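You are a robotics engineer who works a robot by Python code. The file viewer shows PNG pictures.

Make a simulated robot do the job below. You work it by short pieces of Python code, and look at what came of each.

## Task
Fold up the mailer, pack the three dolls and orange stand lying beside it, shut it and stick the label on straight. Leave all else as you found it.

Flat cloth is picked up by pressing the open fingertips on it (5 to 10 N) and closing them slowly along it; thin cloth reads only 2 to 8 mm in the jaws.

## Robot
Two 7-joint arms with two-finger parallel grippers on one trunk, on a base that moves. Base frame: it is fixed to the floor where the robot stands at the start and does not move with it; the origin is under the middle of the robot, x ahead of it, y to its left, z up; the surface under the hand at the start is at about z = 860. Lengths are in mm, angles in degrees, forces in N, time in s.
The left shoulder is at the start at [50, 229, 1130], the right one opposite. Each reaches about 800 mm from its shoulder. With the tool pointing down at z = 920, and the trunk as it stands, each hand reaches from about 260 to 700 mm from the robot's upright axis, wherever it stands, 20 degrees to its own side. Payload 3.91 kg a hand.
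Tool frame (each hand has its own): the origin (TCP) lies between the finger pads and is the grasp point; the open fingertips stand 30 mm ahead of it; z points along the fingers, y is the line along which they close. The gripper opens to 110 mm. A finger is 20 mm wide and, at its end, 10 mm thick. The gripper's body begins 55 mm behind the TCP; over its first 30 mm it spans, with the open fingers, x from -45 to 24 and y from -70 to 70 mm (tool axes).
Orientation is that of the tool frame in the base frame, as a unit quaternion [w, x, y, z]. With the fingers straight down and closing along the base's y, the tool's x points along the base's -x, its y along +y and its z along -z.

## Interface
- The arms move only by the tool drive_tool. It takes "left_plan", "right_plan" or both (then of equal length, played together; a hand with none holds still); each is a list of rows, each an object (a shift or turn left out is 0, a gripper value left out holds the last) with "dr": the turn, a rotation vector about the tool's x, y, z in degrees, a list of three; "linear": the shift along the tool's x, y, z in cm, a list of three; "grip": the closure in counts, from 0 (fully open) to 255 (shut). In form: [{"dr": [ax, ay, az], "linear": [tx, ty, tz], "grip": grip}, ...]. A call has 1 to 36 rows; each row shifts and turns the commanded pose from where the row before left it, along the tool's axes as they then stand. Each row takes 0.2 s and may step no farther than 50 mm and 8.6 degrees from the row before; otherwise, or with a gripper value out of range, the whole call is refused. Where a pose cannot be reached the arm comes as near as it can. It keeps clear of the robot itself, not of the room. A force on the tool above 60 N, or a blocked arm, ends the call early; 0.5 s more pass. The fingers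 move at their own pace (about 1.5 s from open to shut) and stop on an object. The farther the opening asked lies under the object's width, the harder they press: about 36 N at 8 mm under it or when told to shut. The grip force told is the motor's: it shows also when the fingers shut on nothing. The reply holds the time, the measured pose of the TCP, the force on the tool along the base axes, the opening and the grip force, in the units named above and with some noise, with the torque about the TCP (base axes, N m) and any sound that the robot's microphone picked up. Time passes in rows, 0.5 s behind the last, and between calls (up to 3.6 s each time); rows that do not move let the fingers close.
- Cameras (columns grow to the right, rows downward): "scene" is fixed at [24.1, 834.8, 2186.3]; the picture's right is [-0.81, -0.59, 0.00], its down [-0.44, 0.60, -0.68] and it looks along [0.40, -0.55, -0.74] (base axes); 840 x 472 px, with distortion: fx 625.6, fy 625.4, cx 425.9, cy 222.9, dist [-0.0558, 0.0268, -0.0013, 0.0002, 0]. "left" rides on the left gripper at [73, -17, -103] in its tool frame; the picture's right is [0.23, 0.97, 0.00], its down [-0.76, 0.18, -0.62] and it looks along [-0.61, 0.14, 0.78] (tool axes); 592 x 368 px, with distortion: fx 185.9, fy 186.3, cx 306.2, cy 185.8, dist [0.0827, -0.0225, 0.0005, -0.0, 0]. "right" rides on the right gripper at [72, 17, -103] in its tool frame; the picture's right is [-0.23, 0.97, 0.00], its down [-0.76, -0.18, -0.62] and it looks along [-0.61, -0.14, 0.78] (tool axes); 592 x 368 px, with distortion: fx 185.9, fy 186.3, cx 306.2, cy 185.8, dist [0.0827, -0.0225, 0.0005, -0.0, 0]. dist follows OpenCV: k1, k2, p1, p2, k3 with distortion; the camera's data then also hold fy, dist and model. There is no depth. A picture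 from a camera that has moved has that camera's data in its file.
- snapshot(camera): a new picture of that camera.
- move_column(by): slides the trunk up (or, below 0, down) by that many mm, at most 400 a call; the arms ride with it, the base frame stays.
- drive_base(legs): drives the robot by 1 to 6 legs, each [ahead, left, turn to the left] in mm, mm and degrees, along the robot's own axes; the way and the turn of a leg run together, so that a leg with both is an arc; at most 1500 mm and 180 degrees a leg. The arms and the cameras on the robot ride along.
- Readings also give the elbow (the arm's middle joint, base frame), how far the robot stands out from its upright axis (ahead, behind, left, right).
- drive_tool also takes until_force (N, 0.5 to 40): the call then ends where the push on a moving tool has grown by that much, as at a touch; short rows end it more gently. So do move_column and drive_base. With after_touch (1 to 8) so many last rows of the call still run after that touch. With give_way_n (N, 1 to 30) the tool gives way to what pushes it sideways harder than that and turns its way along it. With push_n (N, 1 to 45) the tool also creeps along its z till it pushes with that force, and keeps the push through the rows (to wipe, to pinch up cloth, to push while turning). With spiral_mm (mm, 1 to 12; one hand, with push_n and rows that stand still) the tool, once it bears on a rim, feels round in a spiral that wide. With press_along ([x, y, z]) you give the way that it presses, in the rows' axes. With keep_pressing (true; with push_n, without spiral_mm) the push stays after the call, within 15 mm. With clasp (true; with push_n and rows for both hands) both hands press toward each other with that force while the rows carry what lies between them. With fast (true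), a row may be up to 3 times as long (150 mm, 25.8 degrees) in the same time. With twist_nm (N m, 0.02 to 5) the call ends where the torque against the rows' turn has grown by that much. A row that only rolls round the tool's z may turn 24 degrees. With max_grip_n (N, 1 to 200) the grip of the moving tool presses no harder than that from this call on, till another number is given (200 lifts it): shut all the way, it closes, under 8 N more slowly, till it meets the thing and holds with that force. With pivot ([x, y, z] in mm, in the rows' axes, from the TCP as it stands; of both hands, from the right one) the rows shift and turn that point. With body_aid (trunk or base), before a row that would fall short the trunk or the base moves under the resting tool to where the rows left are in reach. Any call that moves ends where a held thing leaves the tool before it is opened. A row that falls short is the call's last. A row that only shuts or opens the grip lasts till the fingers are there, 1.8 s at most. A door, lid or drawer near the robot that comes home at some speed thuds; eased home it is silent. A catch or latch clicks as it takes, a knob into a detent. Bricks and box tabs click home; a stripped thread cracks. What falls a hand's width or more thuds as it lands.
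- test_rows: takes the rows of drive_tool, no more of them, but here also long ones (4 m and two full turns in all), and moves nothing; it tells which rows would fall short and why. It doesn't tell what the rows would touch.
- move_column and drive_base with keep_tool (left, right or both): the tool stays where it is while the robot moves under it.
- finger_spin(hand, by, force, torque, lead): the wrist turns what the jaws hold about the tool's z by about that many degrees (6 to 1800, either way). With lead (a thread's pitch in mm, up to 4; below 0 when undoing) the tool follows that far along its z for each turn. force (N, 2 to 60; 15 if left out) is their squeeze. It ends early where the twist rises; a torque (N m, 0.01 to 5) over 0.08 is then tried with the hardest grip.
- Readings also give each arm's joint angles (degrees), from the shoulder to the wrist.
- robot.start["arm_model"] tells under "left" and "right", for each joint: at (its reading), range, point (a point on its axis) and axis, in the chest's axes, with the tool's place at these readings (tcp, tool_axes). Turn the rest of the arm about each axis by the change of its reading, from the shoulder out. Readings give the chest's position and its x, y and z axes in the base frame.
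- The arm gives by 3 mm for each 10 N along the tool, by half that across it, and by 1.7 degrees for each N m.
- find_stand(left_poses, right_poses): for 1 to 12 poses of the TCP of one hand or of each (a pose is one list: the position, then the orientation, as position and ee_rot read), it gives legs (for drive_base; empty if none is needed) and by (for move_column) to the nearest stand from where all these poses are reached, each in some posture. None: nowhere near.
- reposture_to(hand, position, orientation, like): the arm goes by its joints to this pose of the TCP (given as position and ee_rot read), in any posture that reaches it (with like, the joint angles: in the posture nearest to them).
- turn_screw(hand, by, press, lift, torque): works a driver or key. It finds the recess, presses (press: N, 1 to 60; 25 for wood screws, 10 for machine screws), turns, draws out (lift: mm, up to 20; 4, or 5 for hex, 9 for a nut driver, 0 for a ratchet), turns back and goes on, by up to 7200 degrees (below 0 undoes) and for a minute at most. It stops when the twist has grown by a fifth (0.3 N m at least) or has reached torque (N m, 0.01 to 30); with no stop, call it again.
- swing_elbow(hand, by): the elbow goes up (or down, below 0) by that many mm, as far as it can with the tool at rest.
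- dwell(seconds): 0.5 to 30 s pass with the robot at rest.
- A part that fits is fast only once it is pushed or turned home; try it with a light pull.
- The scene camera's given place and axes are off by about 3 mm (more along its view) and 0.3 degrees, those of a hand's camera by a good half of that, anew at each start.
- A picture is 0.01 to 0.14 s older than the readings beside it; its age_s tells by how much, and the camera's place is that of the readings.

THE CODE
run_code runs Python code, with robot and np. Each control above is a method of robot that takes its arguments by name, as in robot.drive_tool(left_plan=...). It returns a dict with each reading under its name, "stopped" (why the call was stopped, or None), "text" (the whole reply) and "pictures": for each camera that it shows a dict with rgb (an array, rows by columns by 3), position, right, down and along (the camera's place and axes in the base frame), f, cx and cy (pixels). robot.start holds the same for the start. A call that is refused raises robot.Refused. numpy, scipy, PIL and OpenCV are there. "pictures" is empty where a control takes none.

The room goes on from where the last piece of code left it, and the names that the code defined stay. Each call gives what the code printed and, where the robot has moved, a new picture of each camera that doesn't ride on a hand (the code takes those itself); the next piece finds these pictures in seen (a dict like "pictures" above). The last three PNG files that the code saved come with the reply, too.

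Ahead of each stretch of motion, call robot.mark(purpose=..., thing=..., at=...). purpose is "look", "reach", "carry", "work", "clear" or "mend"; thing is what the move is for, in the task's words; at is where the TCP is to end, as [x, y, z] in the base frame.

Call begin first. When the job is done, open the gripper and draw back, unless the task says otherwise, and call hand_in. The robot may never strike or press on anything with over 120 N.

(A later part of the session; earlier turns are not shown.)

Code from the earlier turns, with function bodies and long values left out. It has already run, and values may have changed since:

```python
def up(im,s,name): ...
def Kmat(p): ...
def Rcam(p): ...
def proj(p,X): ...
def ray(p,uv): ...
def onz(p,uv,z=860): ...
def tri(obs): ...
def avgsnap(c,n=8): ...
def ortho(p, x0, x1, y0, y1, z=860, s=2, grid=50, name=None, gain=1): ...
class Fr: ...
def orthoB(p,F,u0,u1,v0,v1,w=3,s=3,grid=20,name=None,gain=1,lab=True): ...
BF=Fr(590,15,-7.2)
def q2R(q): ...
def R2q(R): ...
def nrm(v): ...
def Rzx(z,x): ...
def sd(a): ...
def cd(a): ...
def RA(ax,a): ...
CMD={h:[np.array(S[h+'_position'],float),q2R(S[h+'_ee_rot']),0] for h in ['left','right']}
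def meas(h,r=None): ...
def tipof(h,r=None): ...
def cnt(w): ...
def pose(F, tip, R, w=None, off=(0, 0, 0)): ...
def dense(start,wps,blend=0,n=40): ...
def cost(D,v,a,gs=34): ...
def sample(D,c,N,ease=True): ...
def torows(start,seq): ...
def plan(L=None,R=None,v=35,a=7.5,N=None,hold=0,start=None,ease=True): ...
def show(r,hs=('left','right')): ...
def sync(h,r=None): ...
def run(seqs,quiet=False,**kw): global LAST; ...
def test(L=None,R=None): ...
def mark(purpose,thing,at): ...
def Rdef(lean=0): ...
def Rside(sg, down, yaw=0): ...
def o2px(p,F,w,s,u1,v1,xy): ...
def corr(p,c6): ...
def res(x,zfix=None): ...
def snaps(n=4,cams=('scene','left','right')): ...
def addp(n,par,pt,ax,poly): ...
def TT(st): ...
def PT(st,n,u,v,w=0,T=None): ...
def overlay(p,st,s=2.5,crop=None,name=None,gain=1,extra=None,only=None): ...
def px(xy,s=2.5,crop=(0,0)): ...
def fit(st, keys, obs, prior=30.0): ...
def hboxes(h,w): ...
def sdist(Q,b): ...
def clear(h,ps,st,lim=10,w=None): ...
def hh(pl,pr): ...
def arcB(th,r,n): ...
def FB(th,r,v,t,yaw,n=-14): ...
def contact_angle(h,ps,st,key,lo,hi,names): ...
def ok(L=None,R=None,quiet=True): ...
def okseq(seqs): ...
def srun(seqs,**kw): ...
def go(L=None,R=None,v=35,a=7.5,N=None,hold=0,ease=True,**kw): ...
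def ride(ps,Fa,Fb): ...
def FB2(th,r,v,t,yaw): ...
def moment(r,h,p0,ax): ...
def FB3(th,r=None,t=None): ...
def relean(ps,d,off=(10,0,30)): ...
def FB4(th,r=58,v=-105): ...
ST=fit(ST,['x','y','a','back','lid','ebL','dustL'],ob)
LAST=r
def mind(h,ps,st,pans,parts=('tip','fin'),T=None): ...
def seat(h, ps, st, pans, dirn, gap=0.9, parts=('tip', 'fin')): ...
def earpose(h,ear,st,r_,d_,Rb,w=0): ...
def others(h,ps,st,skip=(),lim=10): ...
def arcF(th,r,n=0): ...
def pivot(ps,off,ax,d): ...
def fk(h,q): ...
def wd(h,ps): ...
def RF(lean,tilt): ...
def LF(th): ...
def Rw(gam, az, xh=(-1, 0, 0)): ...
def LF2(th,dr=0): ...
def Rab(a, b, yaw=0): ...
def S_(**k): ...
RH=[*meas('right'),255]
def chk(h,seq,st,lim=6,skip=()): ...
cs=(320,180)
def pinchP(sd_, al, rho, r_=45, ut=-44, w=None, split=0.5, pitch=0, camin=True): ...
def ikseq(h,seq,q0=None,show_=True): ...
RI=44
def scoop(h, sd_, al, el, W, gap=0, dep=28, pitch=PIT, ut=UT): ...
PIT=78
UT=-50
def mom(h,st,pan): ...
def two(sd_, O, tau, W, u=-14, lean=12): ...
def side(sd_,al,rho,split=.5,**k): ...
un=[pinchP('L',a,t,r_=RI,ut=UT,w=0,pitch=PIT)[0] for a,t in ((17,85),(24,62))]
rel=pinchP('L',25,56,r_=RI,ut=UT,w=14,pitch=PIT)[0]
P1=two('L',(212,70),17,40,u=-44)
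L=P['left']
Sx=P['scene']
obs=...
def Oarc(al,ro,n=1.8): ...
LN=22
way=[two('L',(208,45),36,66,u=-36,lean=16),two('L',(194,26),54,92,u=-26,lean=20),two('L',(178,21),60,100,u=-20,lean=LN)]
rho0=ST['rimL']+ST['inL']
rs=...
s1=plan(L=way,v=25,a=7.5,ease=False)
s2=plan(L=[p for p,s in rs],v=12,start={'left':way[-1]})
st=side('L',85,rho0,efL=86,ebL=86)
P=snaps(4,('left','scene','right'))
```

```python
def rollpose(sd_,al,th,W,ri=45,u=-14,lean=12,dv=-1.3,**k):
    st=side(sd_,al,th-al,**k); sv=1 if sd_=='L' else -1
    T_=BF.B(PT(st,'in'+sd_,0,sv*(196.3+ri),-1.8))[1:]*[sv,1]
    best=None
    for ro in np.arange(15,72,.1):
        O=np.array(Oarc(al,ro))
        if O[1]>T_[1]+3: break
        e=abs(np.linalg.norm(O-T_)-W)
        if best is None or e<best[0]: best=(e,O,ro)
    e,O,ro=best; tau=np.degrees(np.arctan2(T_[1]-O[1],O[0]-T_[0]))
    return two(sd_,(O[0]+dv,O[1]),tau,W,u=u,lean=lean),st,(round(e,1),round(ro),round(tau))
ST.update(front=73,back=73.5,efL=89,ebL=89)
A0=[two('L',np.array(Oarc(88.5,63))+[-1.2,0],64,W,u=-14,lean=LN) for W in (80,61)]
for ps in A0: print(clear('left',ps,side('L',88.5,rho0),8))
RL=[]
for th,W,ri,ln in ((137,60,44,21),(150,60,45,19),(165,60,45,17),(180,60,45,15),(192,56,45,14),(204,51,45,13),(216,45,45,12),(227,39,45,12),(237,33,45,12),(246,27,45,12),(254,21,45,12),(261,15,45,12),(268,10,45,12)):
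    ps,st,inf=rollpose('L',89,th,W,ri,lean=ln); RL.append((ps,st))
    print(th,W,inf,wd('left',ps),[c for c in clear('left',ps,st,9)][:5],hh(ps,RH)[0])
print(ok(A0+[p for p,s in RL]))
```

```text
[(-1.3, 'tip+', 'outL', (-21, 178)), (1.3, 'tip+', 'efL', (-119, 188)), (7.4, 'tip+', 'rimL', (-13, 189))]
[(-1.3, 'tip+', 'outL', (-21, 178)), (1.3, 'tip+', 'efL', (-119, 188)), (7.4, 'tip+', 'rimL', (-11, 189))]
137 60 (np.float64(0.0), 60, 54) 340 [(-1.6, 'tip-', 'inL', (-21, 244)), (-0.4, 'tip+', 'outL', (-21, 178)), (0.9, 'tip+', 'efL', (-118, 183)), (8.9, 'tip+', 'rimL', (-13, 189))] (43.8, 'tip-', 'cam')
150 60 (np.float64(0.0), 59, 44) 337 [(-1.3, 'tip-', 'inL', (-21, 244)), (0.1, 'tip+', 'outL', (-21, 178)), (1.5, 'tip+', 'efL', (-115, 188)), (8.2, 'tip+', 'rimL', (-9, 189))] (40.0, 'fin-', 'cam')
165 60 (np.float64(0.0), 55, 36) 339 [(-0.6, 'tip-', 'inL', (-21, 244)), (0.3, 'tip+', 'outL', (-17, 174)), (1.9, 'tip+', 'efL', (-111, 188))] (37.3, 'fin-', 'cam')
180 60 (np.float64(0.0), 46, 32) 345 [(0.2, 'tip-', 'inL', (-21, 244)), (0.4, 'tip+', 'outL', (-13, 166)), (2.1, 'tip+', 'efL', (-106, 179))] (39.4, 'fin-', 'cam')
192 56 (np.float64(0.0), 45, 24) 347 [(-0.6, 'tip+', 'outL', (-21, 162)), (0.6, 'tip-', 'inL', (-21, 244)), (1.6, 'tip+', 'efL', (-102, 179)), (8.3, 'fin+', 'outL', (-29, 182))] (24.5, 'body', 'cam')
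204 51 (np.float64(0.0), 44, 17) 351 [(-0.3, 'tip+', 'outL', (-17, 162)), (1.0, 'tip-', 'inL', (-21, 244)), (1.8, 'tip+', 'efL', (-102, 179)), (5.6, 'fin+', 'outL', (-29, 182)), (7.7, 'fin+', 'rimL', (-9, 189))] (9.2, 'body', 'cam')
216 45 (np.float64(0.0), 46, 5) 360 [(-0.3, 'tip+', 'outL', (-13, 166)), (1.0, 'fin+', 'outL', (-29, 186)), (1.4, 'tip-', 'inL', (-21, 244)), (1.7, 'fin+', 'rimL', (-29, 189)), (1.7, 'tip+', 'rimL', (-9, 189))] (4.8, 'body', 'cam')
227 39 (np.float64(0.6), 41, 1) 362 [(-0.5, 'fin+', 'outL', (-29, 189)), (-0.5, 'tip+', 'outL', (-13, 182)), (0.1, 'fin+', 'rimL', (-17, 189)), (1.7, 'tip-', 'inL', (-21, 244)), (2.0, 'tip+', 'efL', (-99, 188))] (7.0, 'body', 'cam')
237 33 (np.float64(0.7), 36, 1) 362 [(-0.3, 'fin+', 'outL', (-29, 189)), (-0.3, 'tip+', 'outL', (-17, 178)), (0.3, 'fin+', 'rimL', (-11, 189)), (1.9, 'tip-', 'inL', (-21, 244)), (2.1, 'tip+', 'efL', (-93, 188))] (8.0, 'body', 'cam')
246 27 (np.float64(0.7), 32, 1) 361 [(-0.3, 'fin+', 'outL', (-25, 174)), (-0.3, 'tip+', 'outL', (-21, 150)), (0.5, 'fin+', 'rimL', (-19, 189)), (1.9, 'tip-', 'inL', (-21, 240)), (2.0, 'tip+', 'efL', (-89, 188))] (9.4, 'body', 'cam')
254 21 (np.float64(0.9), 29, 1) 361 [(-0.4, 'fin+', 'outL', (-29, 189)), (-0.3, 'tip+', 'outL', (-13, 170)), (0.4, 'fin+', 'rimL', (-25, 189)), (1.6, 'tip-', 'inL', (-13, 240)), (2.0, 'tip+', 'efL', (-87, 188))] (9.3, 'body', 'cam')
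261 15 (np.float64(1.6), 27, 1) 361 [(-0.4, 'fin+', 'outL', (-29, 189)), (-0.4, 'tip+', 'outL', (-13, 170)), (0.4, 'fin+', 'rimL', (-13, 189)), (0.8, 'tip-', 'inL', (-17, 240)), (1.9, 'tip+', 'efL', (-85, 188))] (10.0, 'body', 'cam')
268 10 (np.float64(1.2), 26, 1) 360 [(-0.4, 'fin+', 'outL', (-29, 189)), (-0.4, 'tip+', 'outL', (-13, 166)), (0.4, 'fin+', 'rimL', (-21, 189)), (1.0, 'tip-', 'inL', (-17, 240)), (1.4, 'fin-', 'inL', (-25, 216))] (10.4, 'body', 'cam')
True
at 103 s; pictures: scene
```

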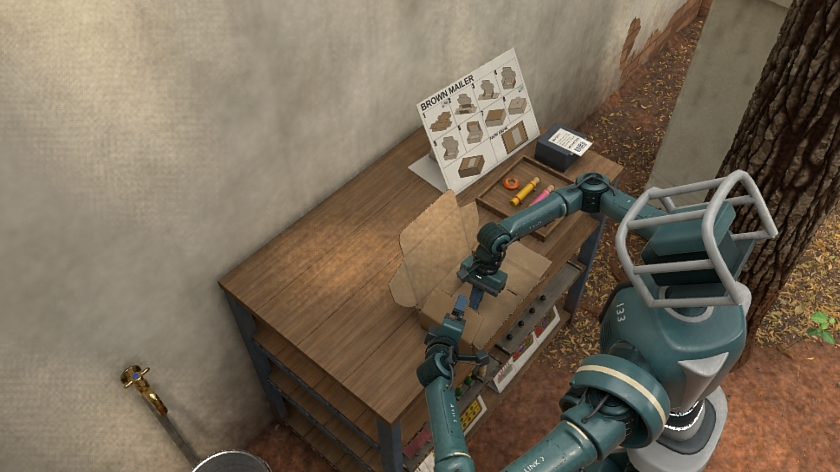

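```python
def rollpose2(sd_,al,th,tau,ri=45,u=-14,lean=19,dv=-1.3,**k):
    st=side(sd_,al,th-al,**k); sv=1 if sd_=='L' else -1
    T_=BF.B(PT(st,'in'+sd_,0,sv*(196.3+ri),-1.8))[1:]*[sv,1]
    A_=np.array(Oarc(al,0)); d=np.array([cd(al),sd(al)]); e=np.array([cd(tau),-sd(tau)])
    W,ro=np.linalg.solve(np.c_[e,-d],A_-T_); O=A_+ro*d
    return two(sd_,(O[0]+dv,O[1]),tau,W,u=u,lean=lean),st,(round(W,1),round(ro))
RL=[]
for th,ri,ln in ((137,44,21),(148,45,20),(159,45,20),(170,45,19),(181,45,19)):
    ps,st,inf=rollpose('L',89,th,60,ri,lean=ln); RL.append((ps,st)); print(th,inf,hh(ps,RH)[0])
for th,tau in ((193,24),(205,17),(216,11),(226,7),(236,4),(245,2),(253,1),(261,1),(268,1)):
    ps,st,inf=rollpose2('L',89,th,tau); RL.append((ps,st)); print(th,inf,hh(ps,RH)[0],others('left',ps,st,('inL','outL','rimL','efL'),15))
s0=plan(L=A0,v=10,a=5,N=5,ease=False)
seq=s0['left']+plan(L=[RL[0][0]],N=2,start={'left':A0[-1]},ease=False)['left']+plan(L=[p for p,s in RL[1:5]],N=5,start={'left':RL[0][0]},ease=False)['left']+[RL[5][0],RL[6][0]]
print([s[2] for s in seq],[max(np.abs(r_['dr'])).round(1) for r_ in torows(CMD['left'],seq)])
mark('work','left side wall of the mailer',RL[-1][0][0])
r=srun({'left':seq})
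st=RL[6][1]
P=snaps(4,('left','scene'))
overlay(P['left'],st,s=4,crop=(120,0,490,240),name='b.png')
up(P['left']['rgb'][0:240,120:490],4,'c.png')
overlay(P['scene'],st,s=5,crop=(320,180,600,420),name='a.png')
```

```text
137 (np.float64(0.0), 60, 54) (43.8, 'tip-', 'cam')
148 (np.float64(0.0), 60, 45) (41.2, 'fin-', 'cam')
159 (np.float64(0.0), 57, 39) (37.5, 'fin-', 'cam')
170 (np.float64(0.0), 53, 34) (38.0, 'fin-', 'cam')
181 (np.float64(0.0), 46, 31) (40.9, 'fin-', 'cam')
193 (np.float64(55.7), 44) (26.8, 'body', 'cam') []
205 (np.float64(50.8), 43) (16.4, 'body', 'cam') []
216 (np.float64(45.6), 41) (14.5, 'body', 'cam') []
226 (np.float64(40.4), 38) (16.9, 'body', 'cam') []
236 (np.float64(34.4), 35) (19.2, 'body', 'cam') []
245 (np.float64(28.4), 32) (21.1, 'body', 'cam') []
253 (np.float64(22.7), 29) (22.4, 'body', 'cam') []
261 (np.float64(16.6), 27) (23.3, 'body', 'cam') []
268 (np.float64(11.2), 26) (23.5, 'body', 'cam') [(14.7, 'tip+', 'ebL', (82, 188))]
[38, 57, 76, 95, 114, 115, 116, 116, 116, 116, 116, 116, 126, 137] [np.float64(0.3), np.float64(0.3), np.float64(0.2), np.float64(0.0), np.float64(0.0), np.float64(4.6), np.float64(4.6), np.float64(4.2), np.float64(4.2), np.float64(4.3), np.float64(4.2), np.float64(4.3), np.float64(7.1), np.float64(6.6)]
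t 105.8 stopped: None {}
left tipB [-14.   96.1  69.7] err [-0.7  1.5 17.3] rot 2.1 F [-2.8, 3.8, 32.9] w 51.9 gf 3.8 q [95.1, 54.8, -97.3, 123.1, -101.9, 61.2, -107.6]
right tipB [ 4.3 -3.3  3.6] err [ 2.7  1.4 11.1] rot 1.4 F [2.7, -1.5, 20.7] w 0.0 gf 28.2 q [78.7, 19.3, -86.0, 89.8, -94.1, 73.2, -23.4]
  > left joints allow a turn about the tool's z of: [60.0, -280.0]
at 106 s; pictures: scene, b.png, c.png, a.png
```

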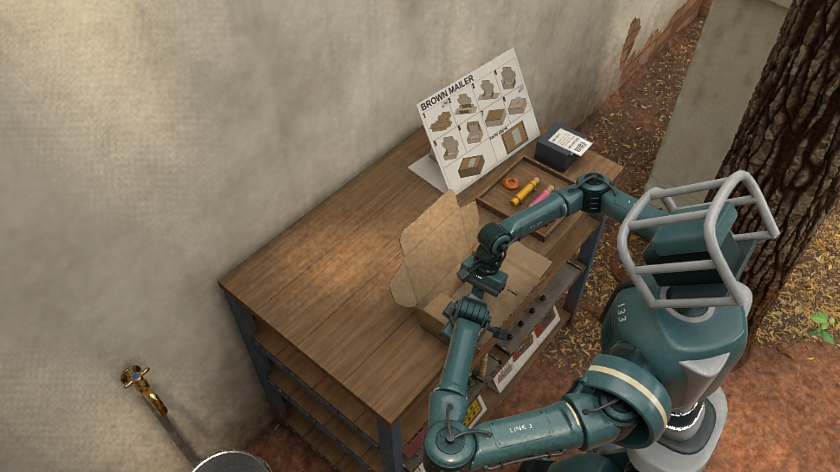

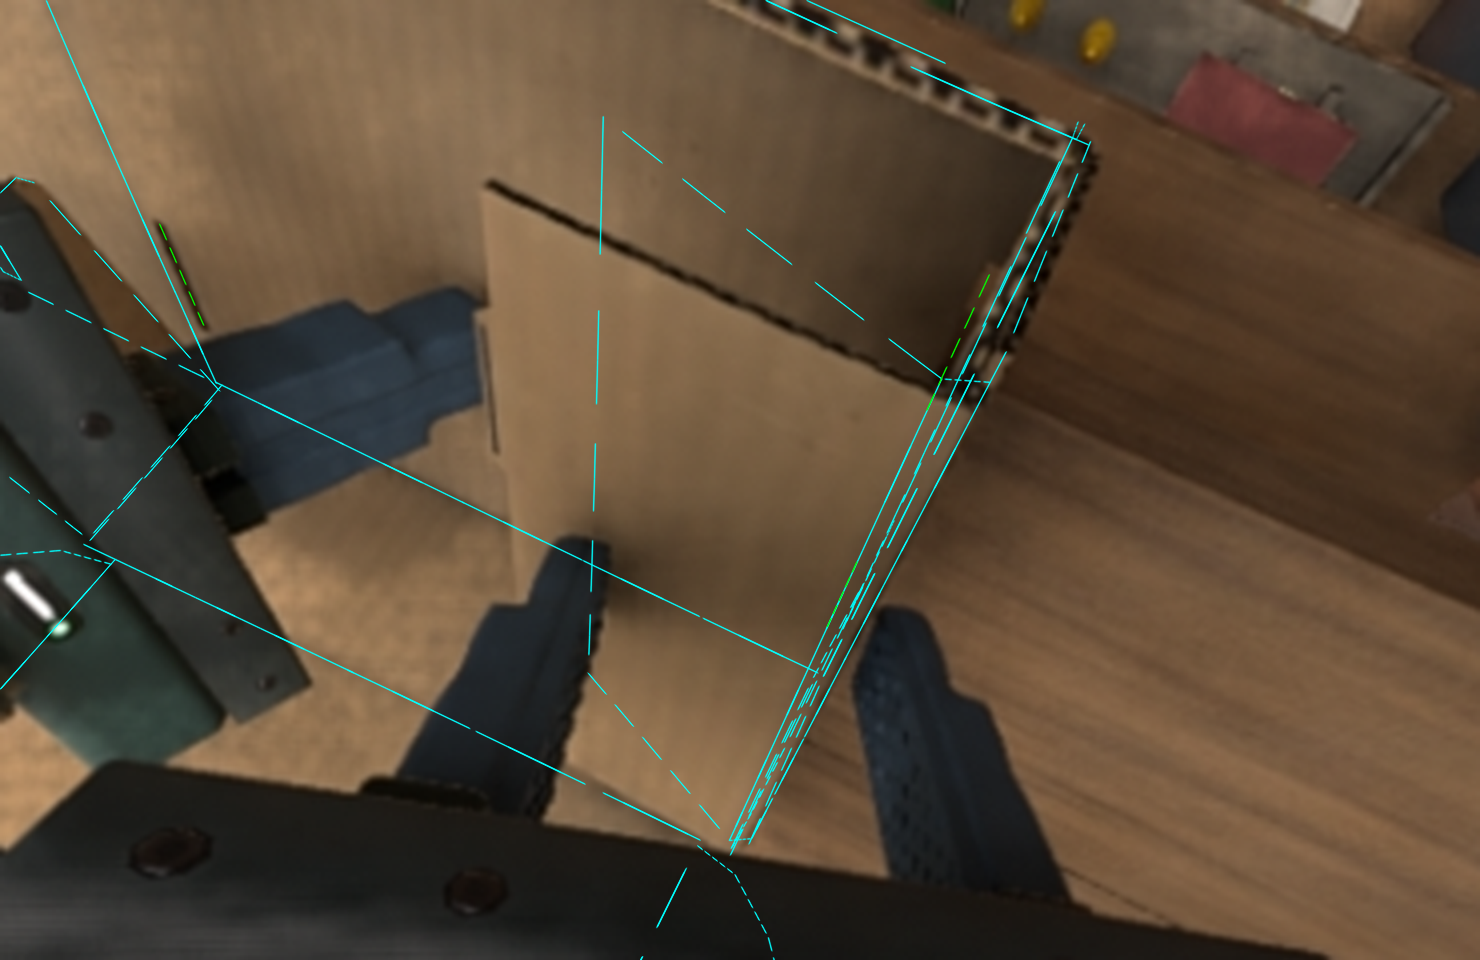

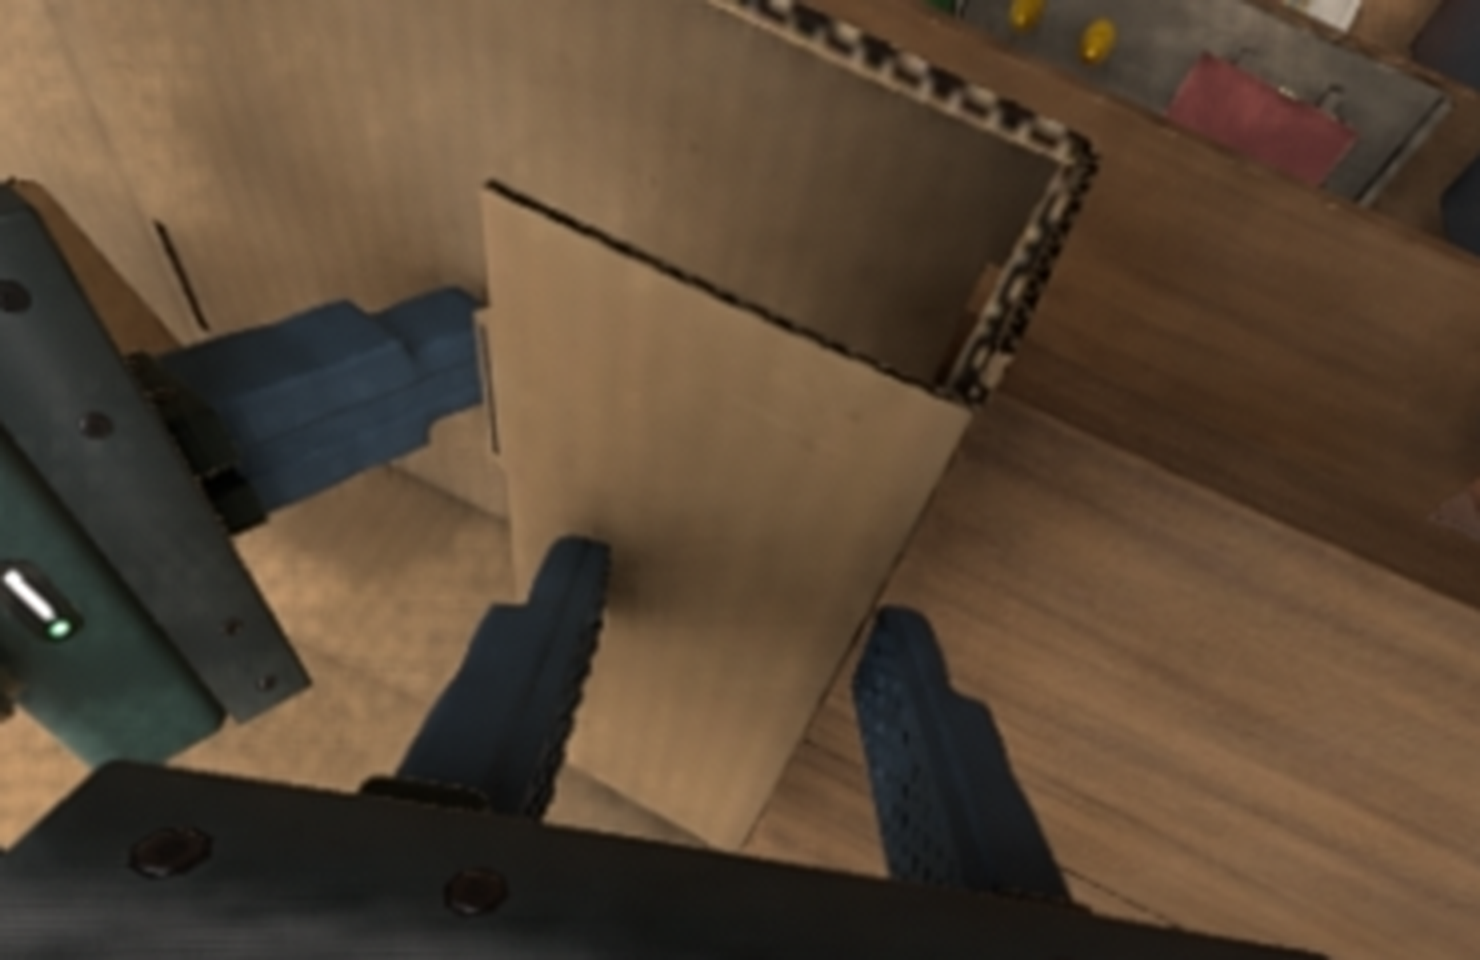

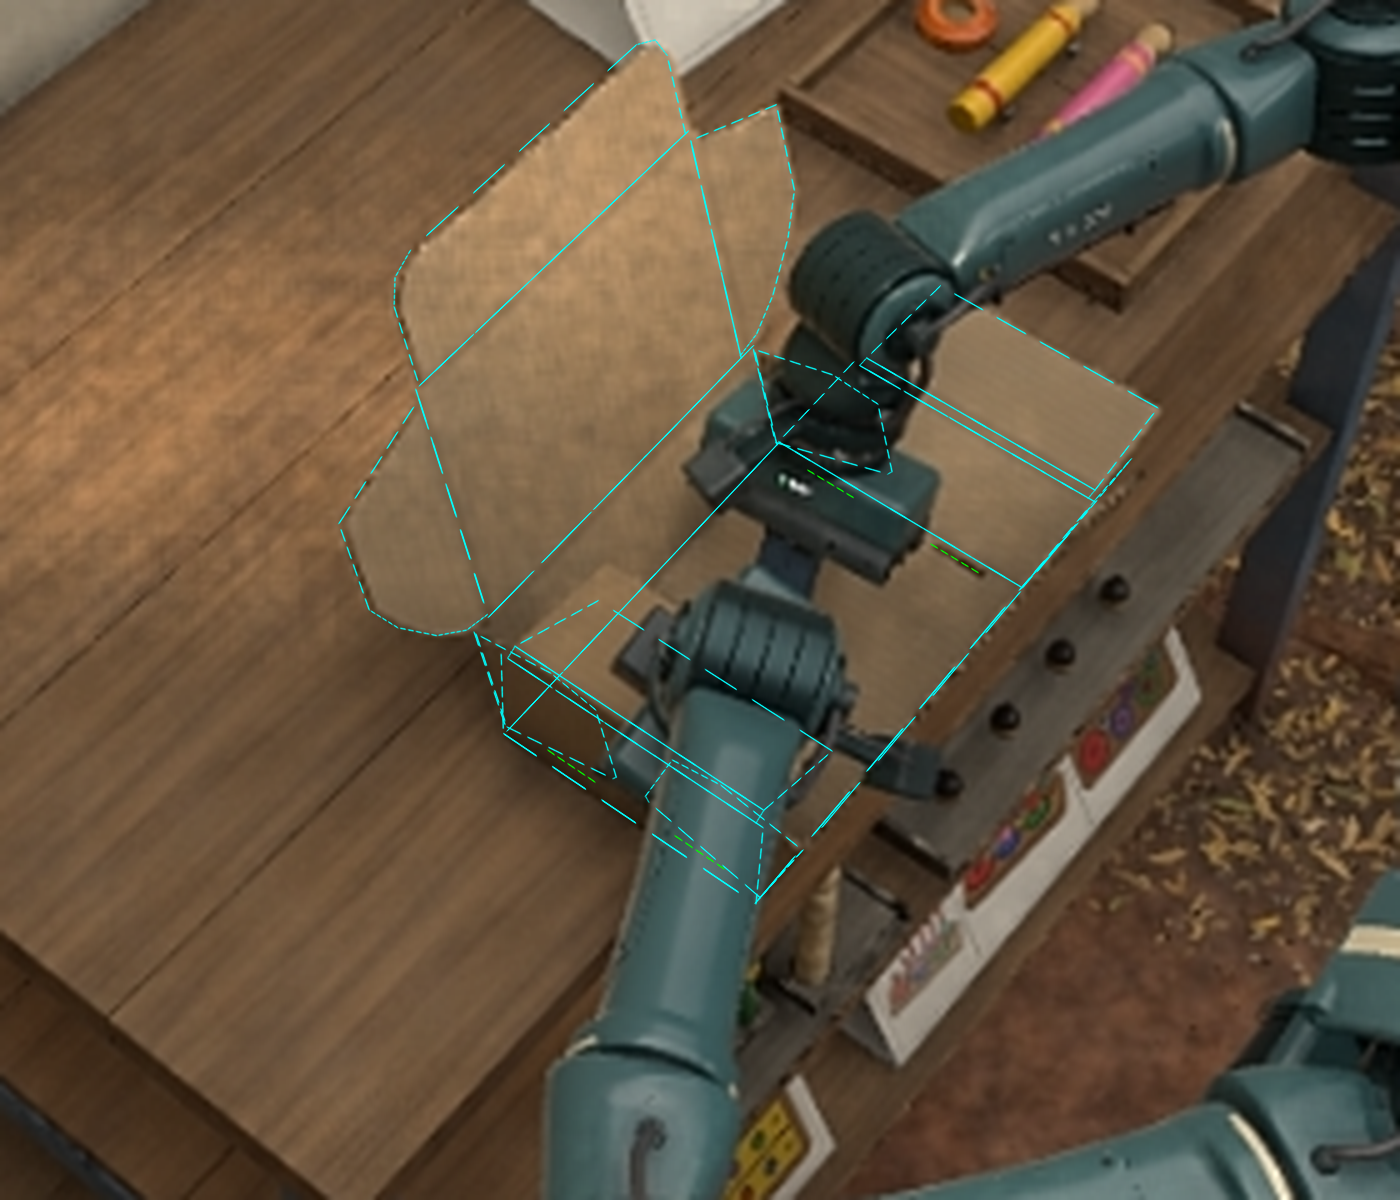

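```python
print(LAST['text'])
for h in ('left','right'):
    p,R=meas(h); F=np.array(LAST[h+'_force']); M=np.array(LAST[h+'_ft_torque'])
    r0=np.cross(F,M)/(F@F)*1000
    print(h,'line pt',BF.B(p+r0).round(1),'dir',(BF.R.T@F/np.linalg.norm(F)).round(2),'tool',(R.T@r0).round(1),(R.T@F).round(1))
LH=[*meas('left'),CMD['left'][2]]
print(hh(LH,RH))
up(P['right']['rgb'],2.5,'a.png'); P['right']=snaps(4,('right',))['right']; up(P['right']['rgb'],2.5,'a.png')
up(P['left']['rgb'],2.5,'b.png')
up(P['left']['rgb'][20:130,330:420],12,'c.png')
```

```text
time_s: 105.8
left_position: [435.6, 141.5, 958.3]
left_ee_rot: [0.173, -0.006, 0.972, -0.162]
left_force: [-2.8, 3.8, 32.9]
left_ft_torque: [-1.02, 0.08, -0.08]
left_gripper_width: 51.9
left_grasp_force: 3.8
left_joint angles: [95.1, 54.8, -97.3, 123.1, -101.9, 61.2, -107.6]
left_elbow: [246.1, 471.6, 1148.2]
right_position: [460.3, 22.7, 894.1]
right_ee_rot: [-0.11, 0.682, 0.714, 0.114]
right_force: [2.7, -1.5, 20.7]
right_ft_torque: [-0.02, -0.07, 0.04]
right_gripper_width: 0.0
right_grasp_force: 28.2
right_joint angles: [78.7, 19.3, -86.0, 89.8, -94.1, 73.2, -23.4]
right_elbow: [342.3, -310.4, 1075.6]
left joints allow a turn about the tool's z of: [60.0, -280.0]
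trunk travel left (down, up): [-354.0, 149.0]
robot x, y, heading: [-1.3, 0.1, 0.0]
stands out: [518.0, 295.0, 532.0, 372.0]
chest position: [-3.9, 0.4, 1132.9]
chest axes: [[1.0, 0.0001, 0.0041], [-0.0001, 1.0, 0.0005], [-0.0041, -0.0005, 1.0]]
left line pt [-26.   74.4  99.6] dir [-0.09  0.11  0.99] tool [  3.5 -30.1   5.7] [ -8.6  -6.9 -31.3]
right line pt [  8.  -13.8  31.6] dir [ 0.13 -0.07  0.99] tool [-1.4  3.1  0.1] [  4.9   2.9 -20.1]
[(24.5, 'body', 'cam'), (35.6, 'fin-', 'cam')]
Traceback (most recent call last):
  File "code79", line 9, in <module>
    up(P['right']['rgb'],2.5,'a.png'); P['right']=snaps(4,('right',))['right']; up(P['right']['rgb'],2.5,'a.png')
       ~^^^^^^^^^
KeyError: 'right'
at 106 s; pictures: none, as the robot has not moved
```

```python
mark('mend','left side wall of the mailer',RL[3][0][0])
r=srun({'left':[RL[5][0],RL[4][0],RL[3][0]]})
st=RL[3][1]
P=snaps(4)
overlay(P['left'],st,s=4,crop=(120,0,490,240),name='b.png')
up(P['left']['rgb'][0:240,120:490],4,'c.png')
overlay(P['scene'],st,s=5,crop=(320,180,600,420),name='a.png')
```

```text
t 106.8 stopped: None {}
left tipB [-15.9  97.5  72.5] err [-1.7  2.7  1.5] rot 0.3 F [-0.5, 1.2, 2.1] w 59.9 gf 0.4 q [89.0, 63.4, -94.3, 122.0, -91.5, 47.7, -118.5]
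right tipB [ 4.4 -3.4  3.7] err [ 2.8  1.4 11.2] rot 1.4 F [1.0, -0.9, 21.0] w 0.0 gf 27.6 q [78.8, 19.3, -86.0, 90.2, -94.0, 73.4, -22.9]
  > left joints allow a turn about the tool's z of: [50.0, -290.0]
at 107 s; pictures: scene, b.png, c.png, a.png
```

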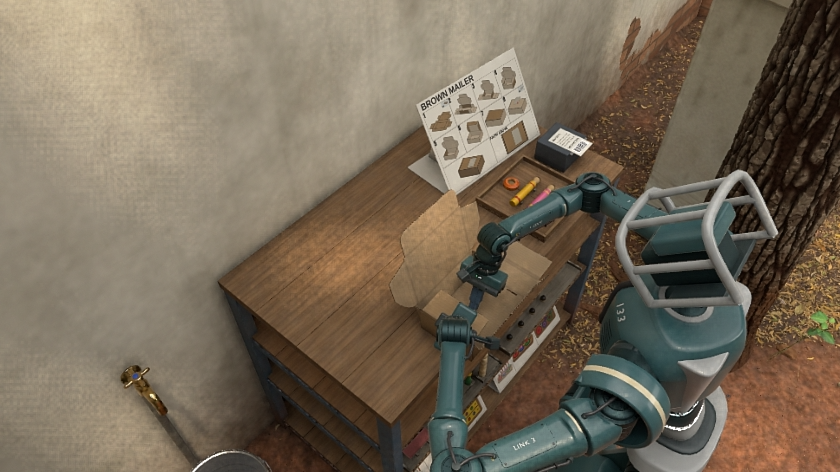

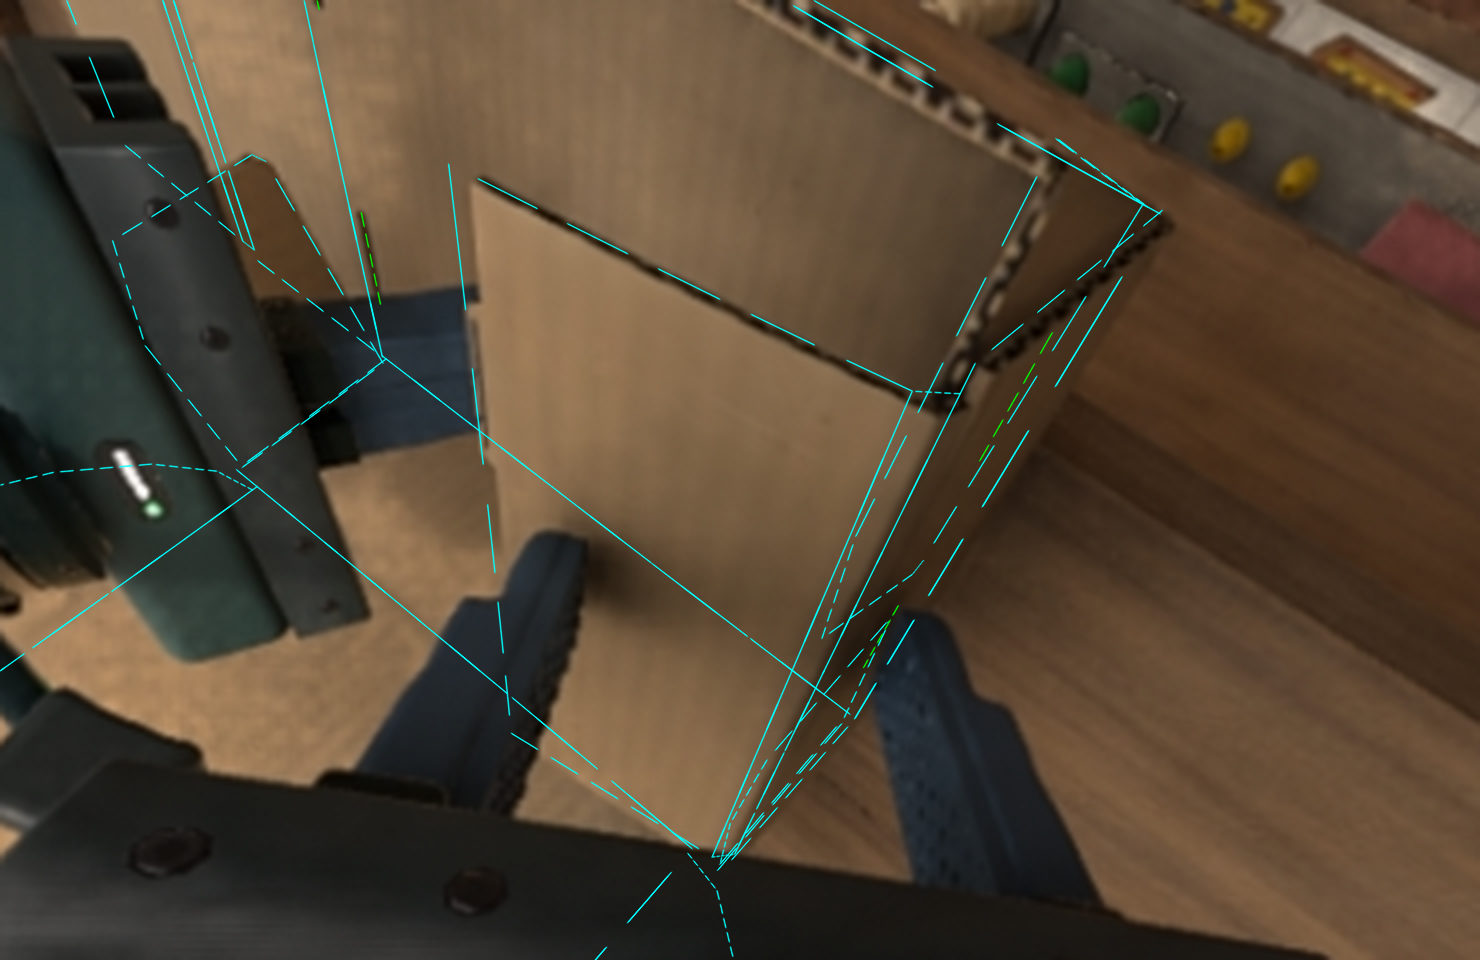

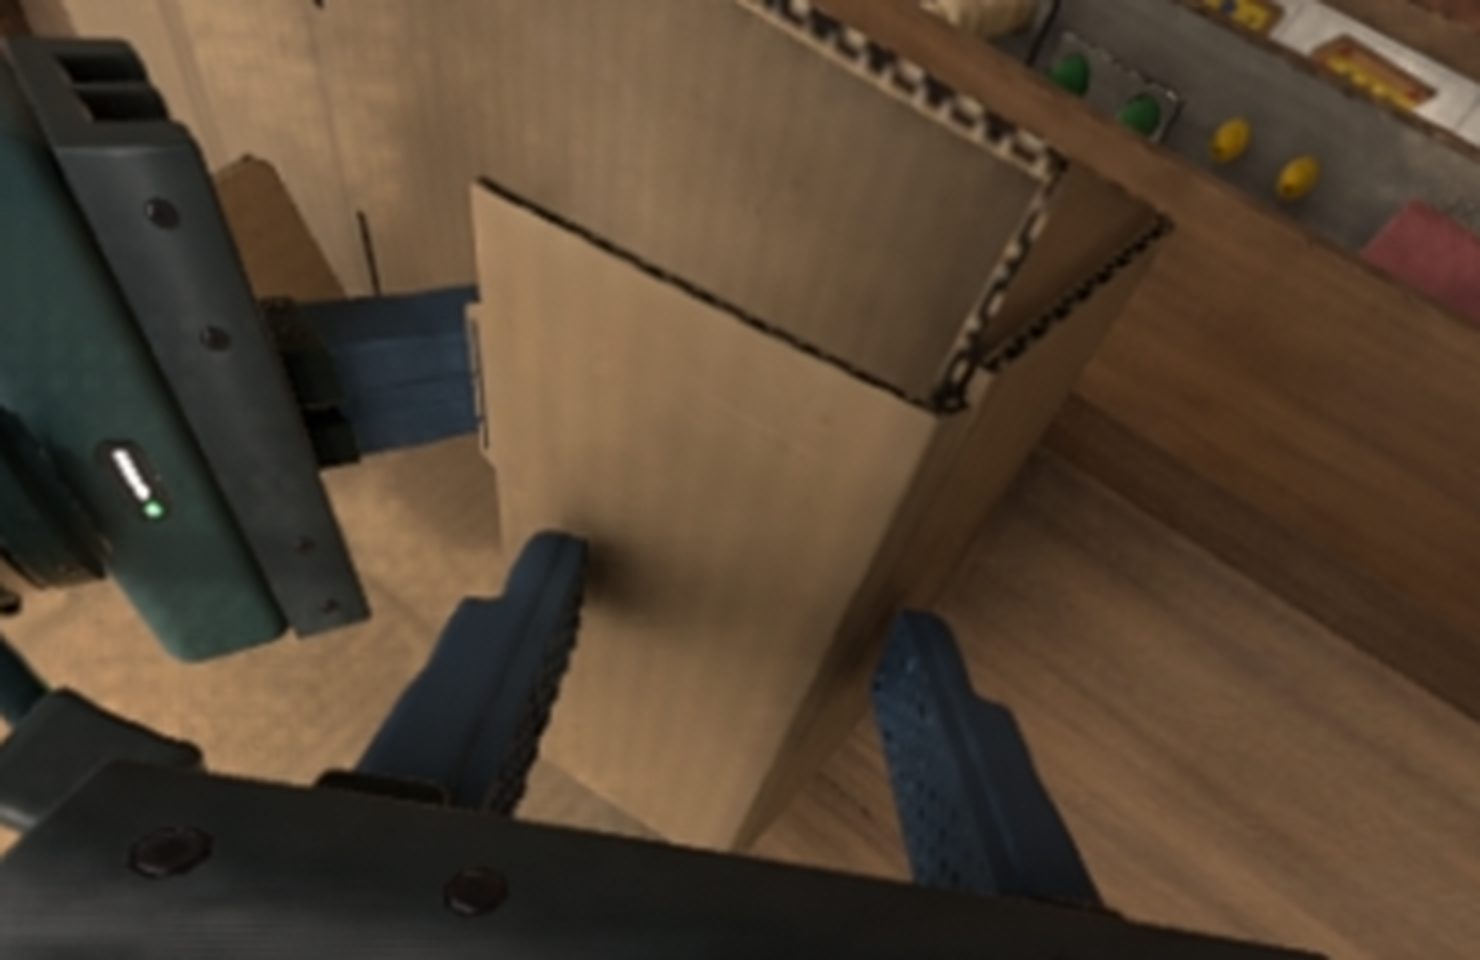

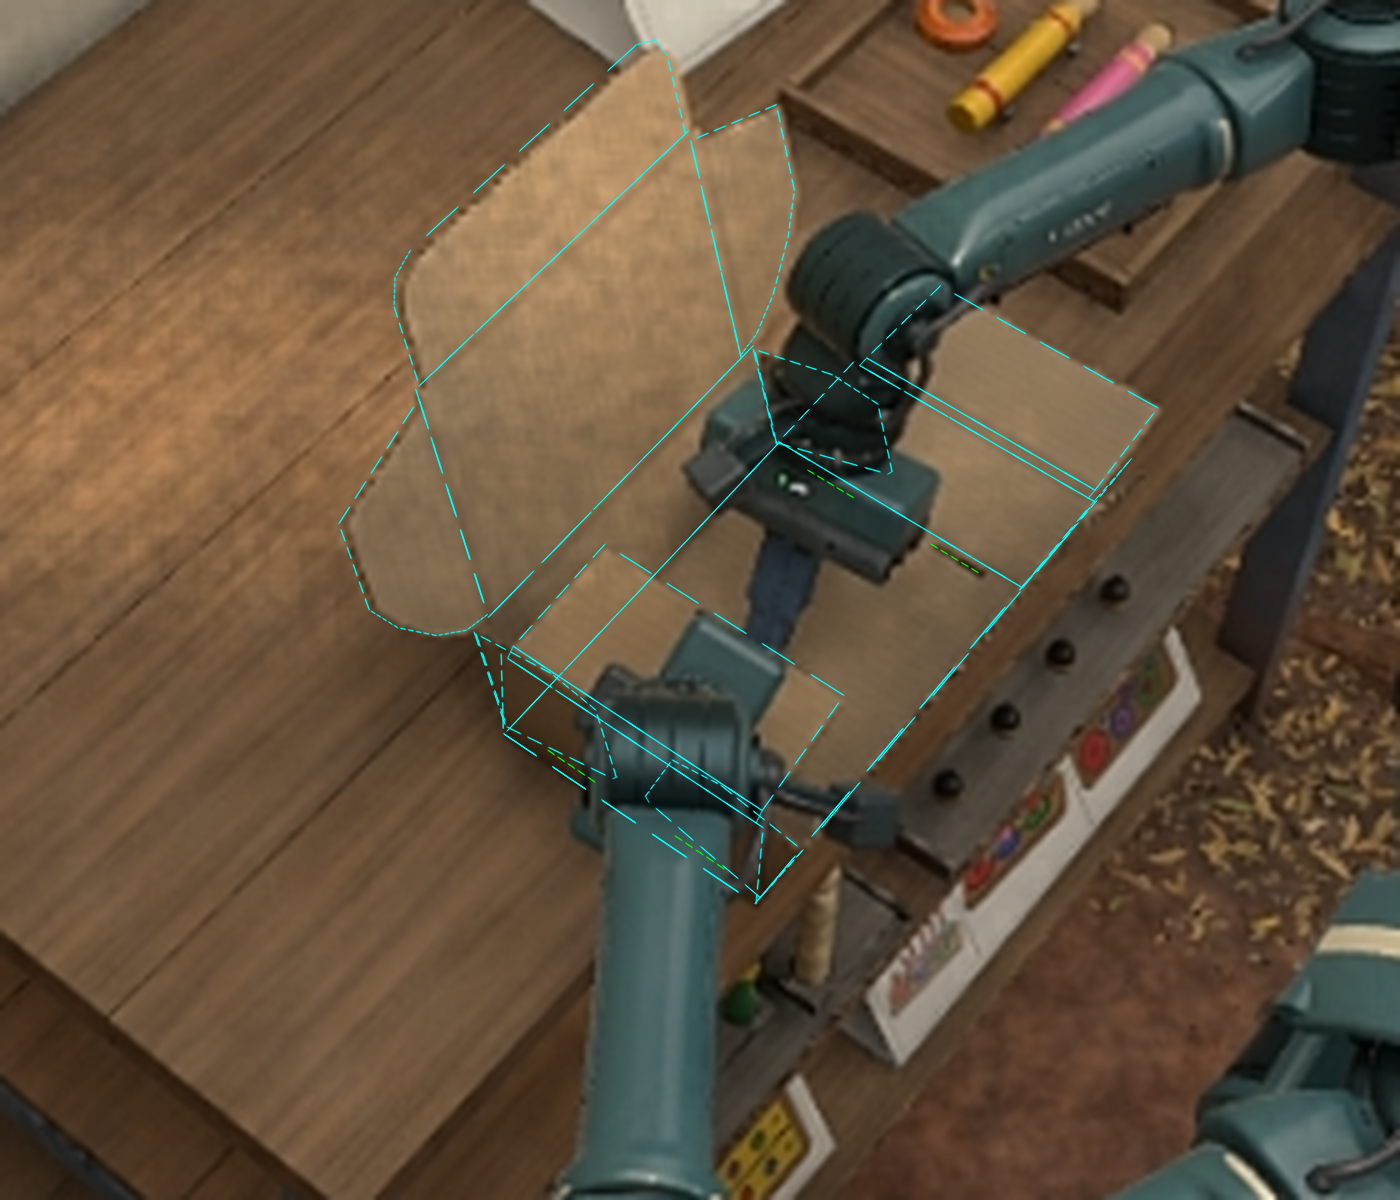

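```python
ST.update(front=76,back=74.3,outL=88,rimL=41,inL=41)
def J(uf,hf,t,W,v=-121,down=86):
    Rb=RA([0,1,0],-t)@Rside(1,down,0)
    return pose(BF,(uf+W/2*cd(t),v,hf+W/2*sd(t)),Rb,W)
LH=[*meas('left'),CMD['left'][2]]
w0=[CMD['right'][0]+[0,0,36],CMD['right'][1],255]
way=[w0,J(-42,78,6,45,v=-50,down=78),J(-100,84,12,100,v=-108),J(-111,72,14,109)]
s1=plan(R=way,v=35,a=7)
print(len(s1['right']),chk('right',s1['right'][1:],ST,12),[hh(LH,p)[0][0] for p in s1['right']],[wd('right',p) for p in s1['right']])
nx=[J(-109,56,14,109),J(-80,55,14,109),J(-80,55,10,108),J(-80,55,2,87)]
print(ok(R=way+nx))
mark('mend','front and back walls of the mailer',way[-1][0])
r=srun(s1)
P=snaps(4)
overlay(P['right'],ST,s=2.5,name='c.png')
overlay(P['left'],ST,s=2.5,name='b.png')
overlay(P['scene'],ST,s=5,crop=(320,180,600,420),name='a.png')
```

```text
10 [(6, (11.7, 'tip-', 'front', (-147, -108)))] [40.1, 44.1, 52.1, 64.9, 79.2, 87.9, 96.7, 106.1, 115.4, 122.2] [460, 453, 434, 416, 400, 384, 368, 353, 337, 322]
True
t 109.9 stopped: None {}
left tipB [-15.2  96.6  71.2] err [-1.   1.8  0.2] rot 0.3 F [0.5, 0.4, 1.1] w 59.8 gf 0.3 q [89.1, 63.3, -94.2, 122.0, -91.4, 47.8, -118.5]
right tipB [ -56.9 -119.4   85.2] err [ 1.3  1.3 -0. ] rot 0.8 F [0.4, 0.0, -0.2] w 108.6 gf 0.0 q [91.6, 36.3, -86.2, 124.5, -100.3, 88.7, 0.4]
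  > right joints allow a turn about the tool's z of: [180.0, -170.0]
at 110 s; pictures: scene, c.png, b.png, a.png
```

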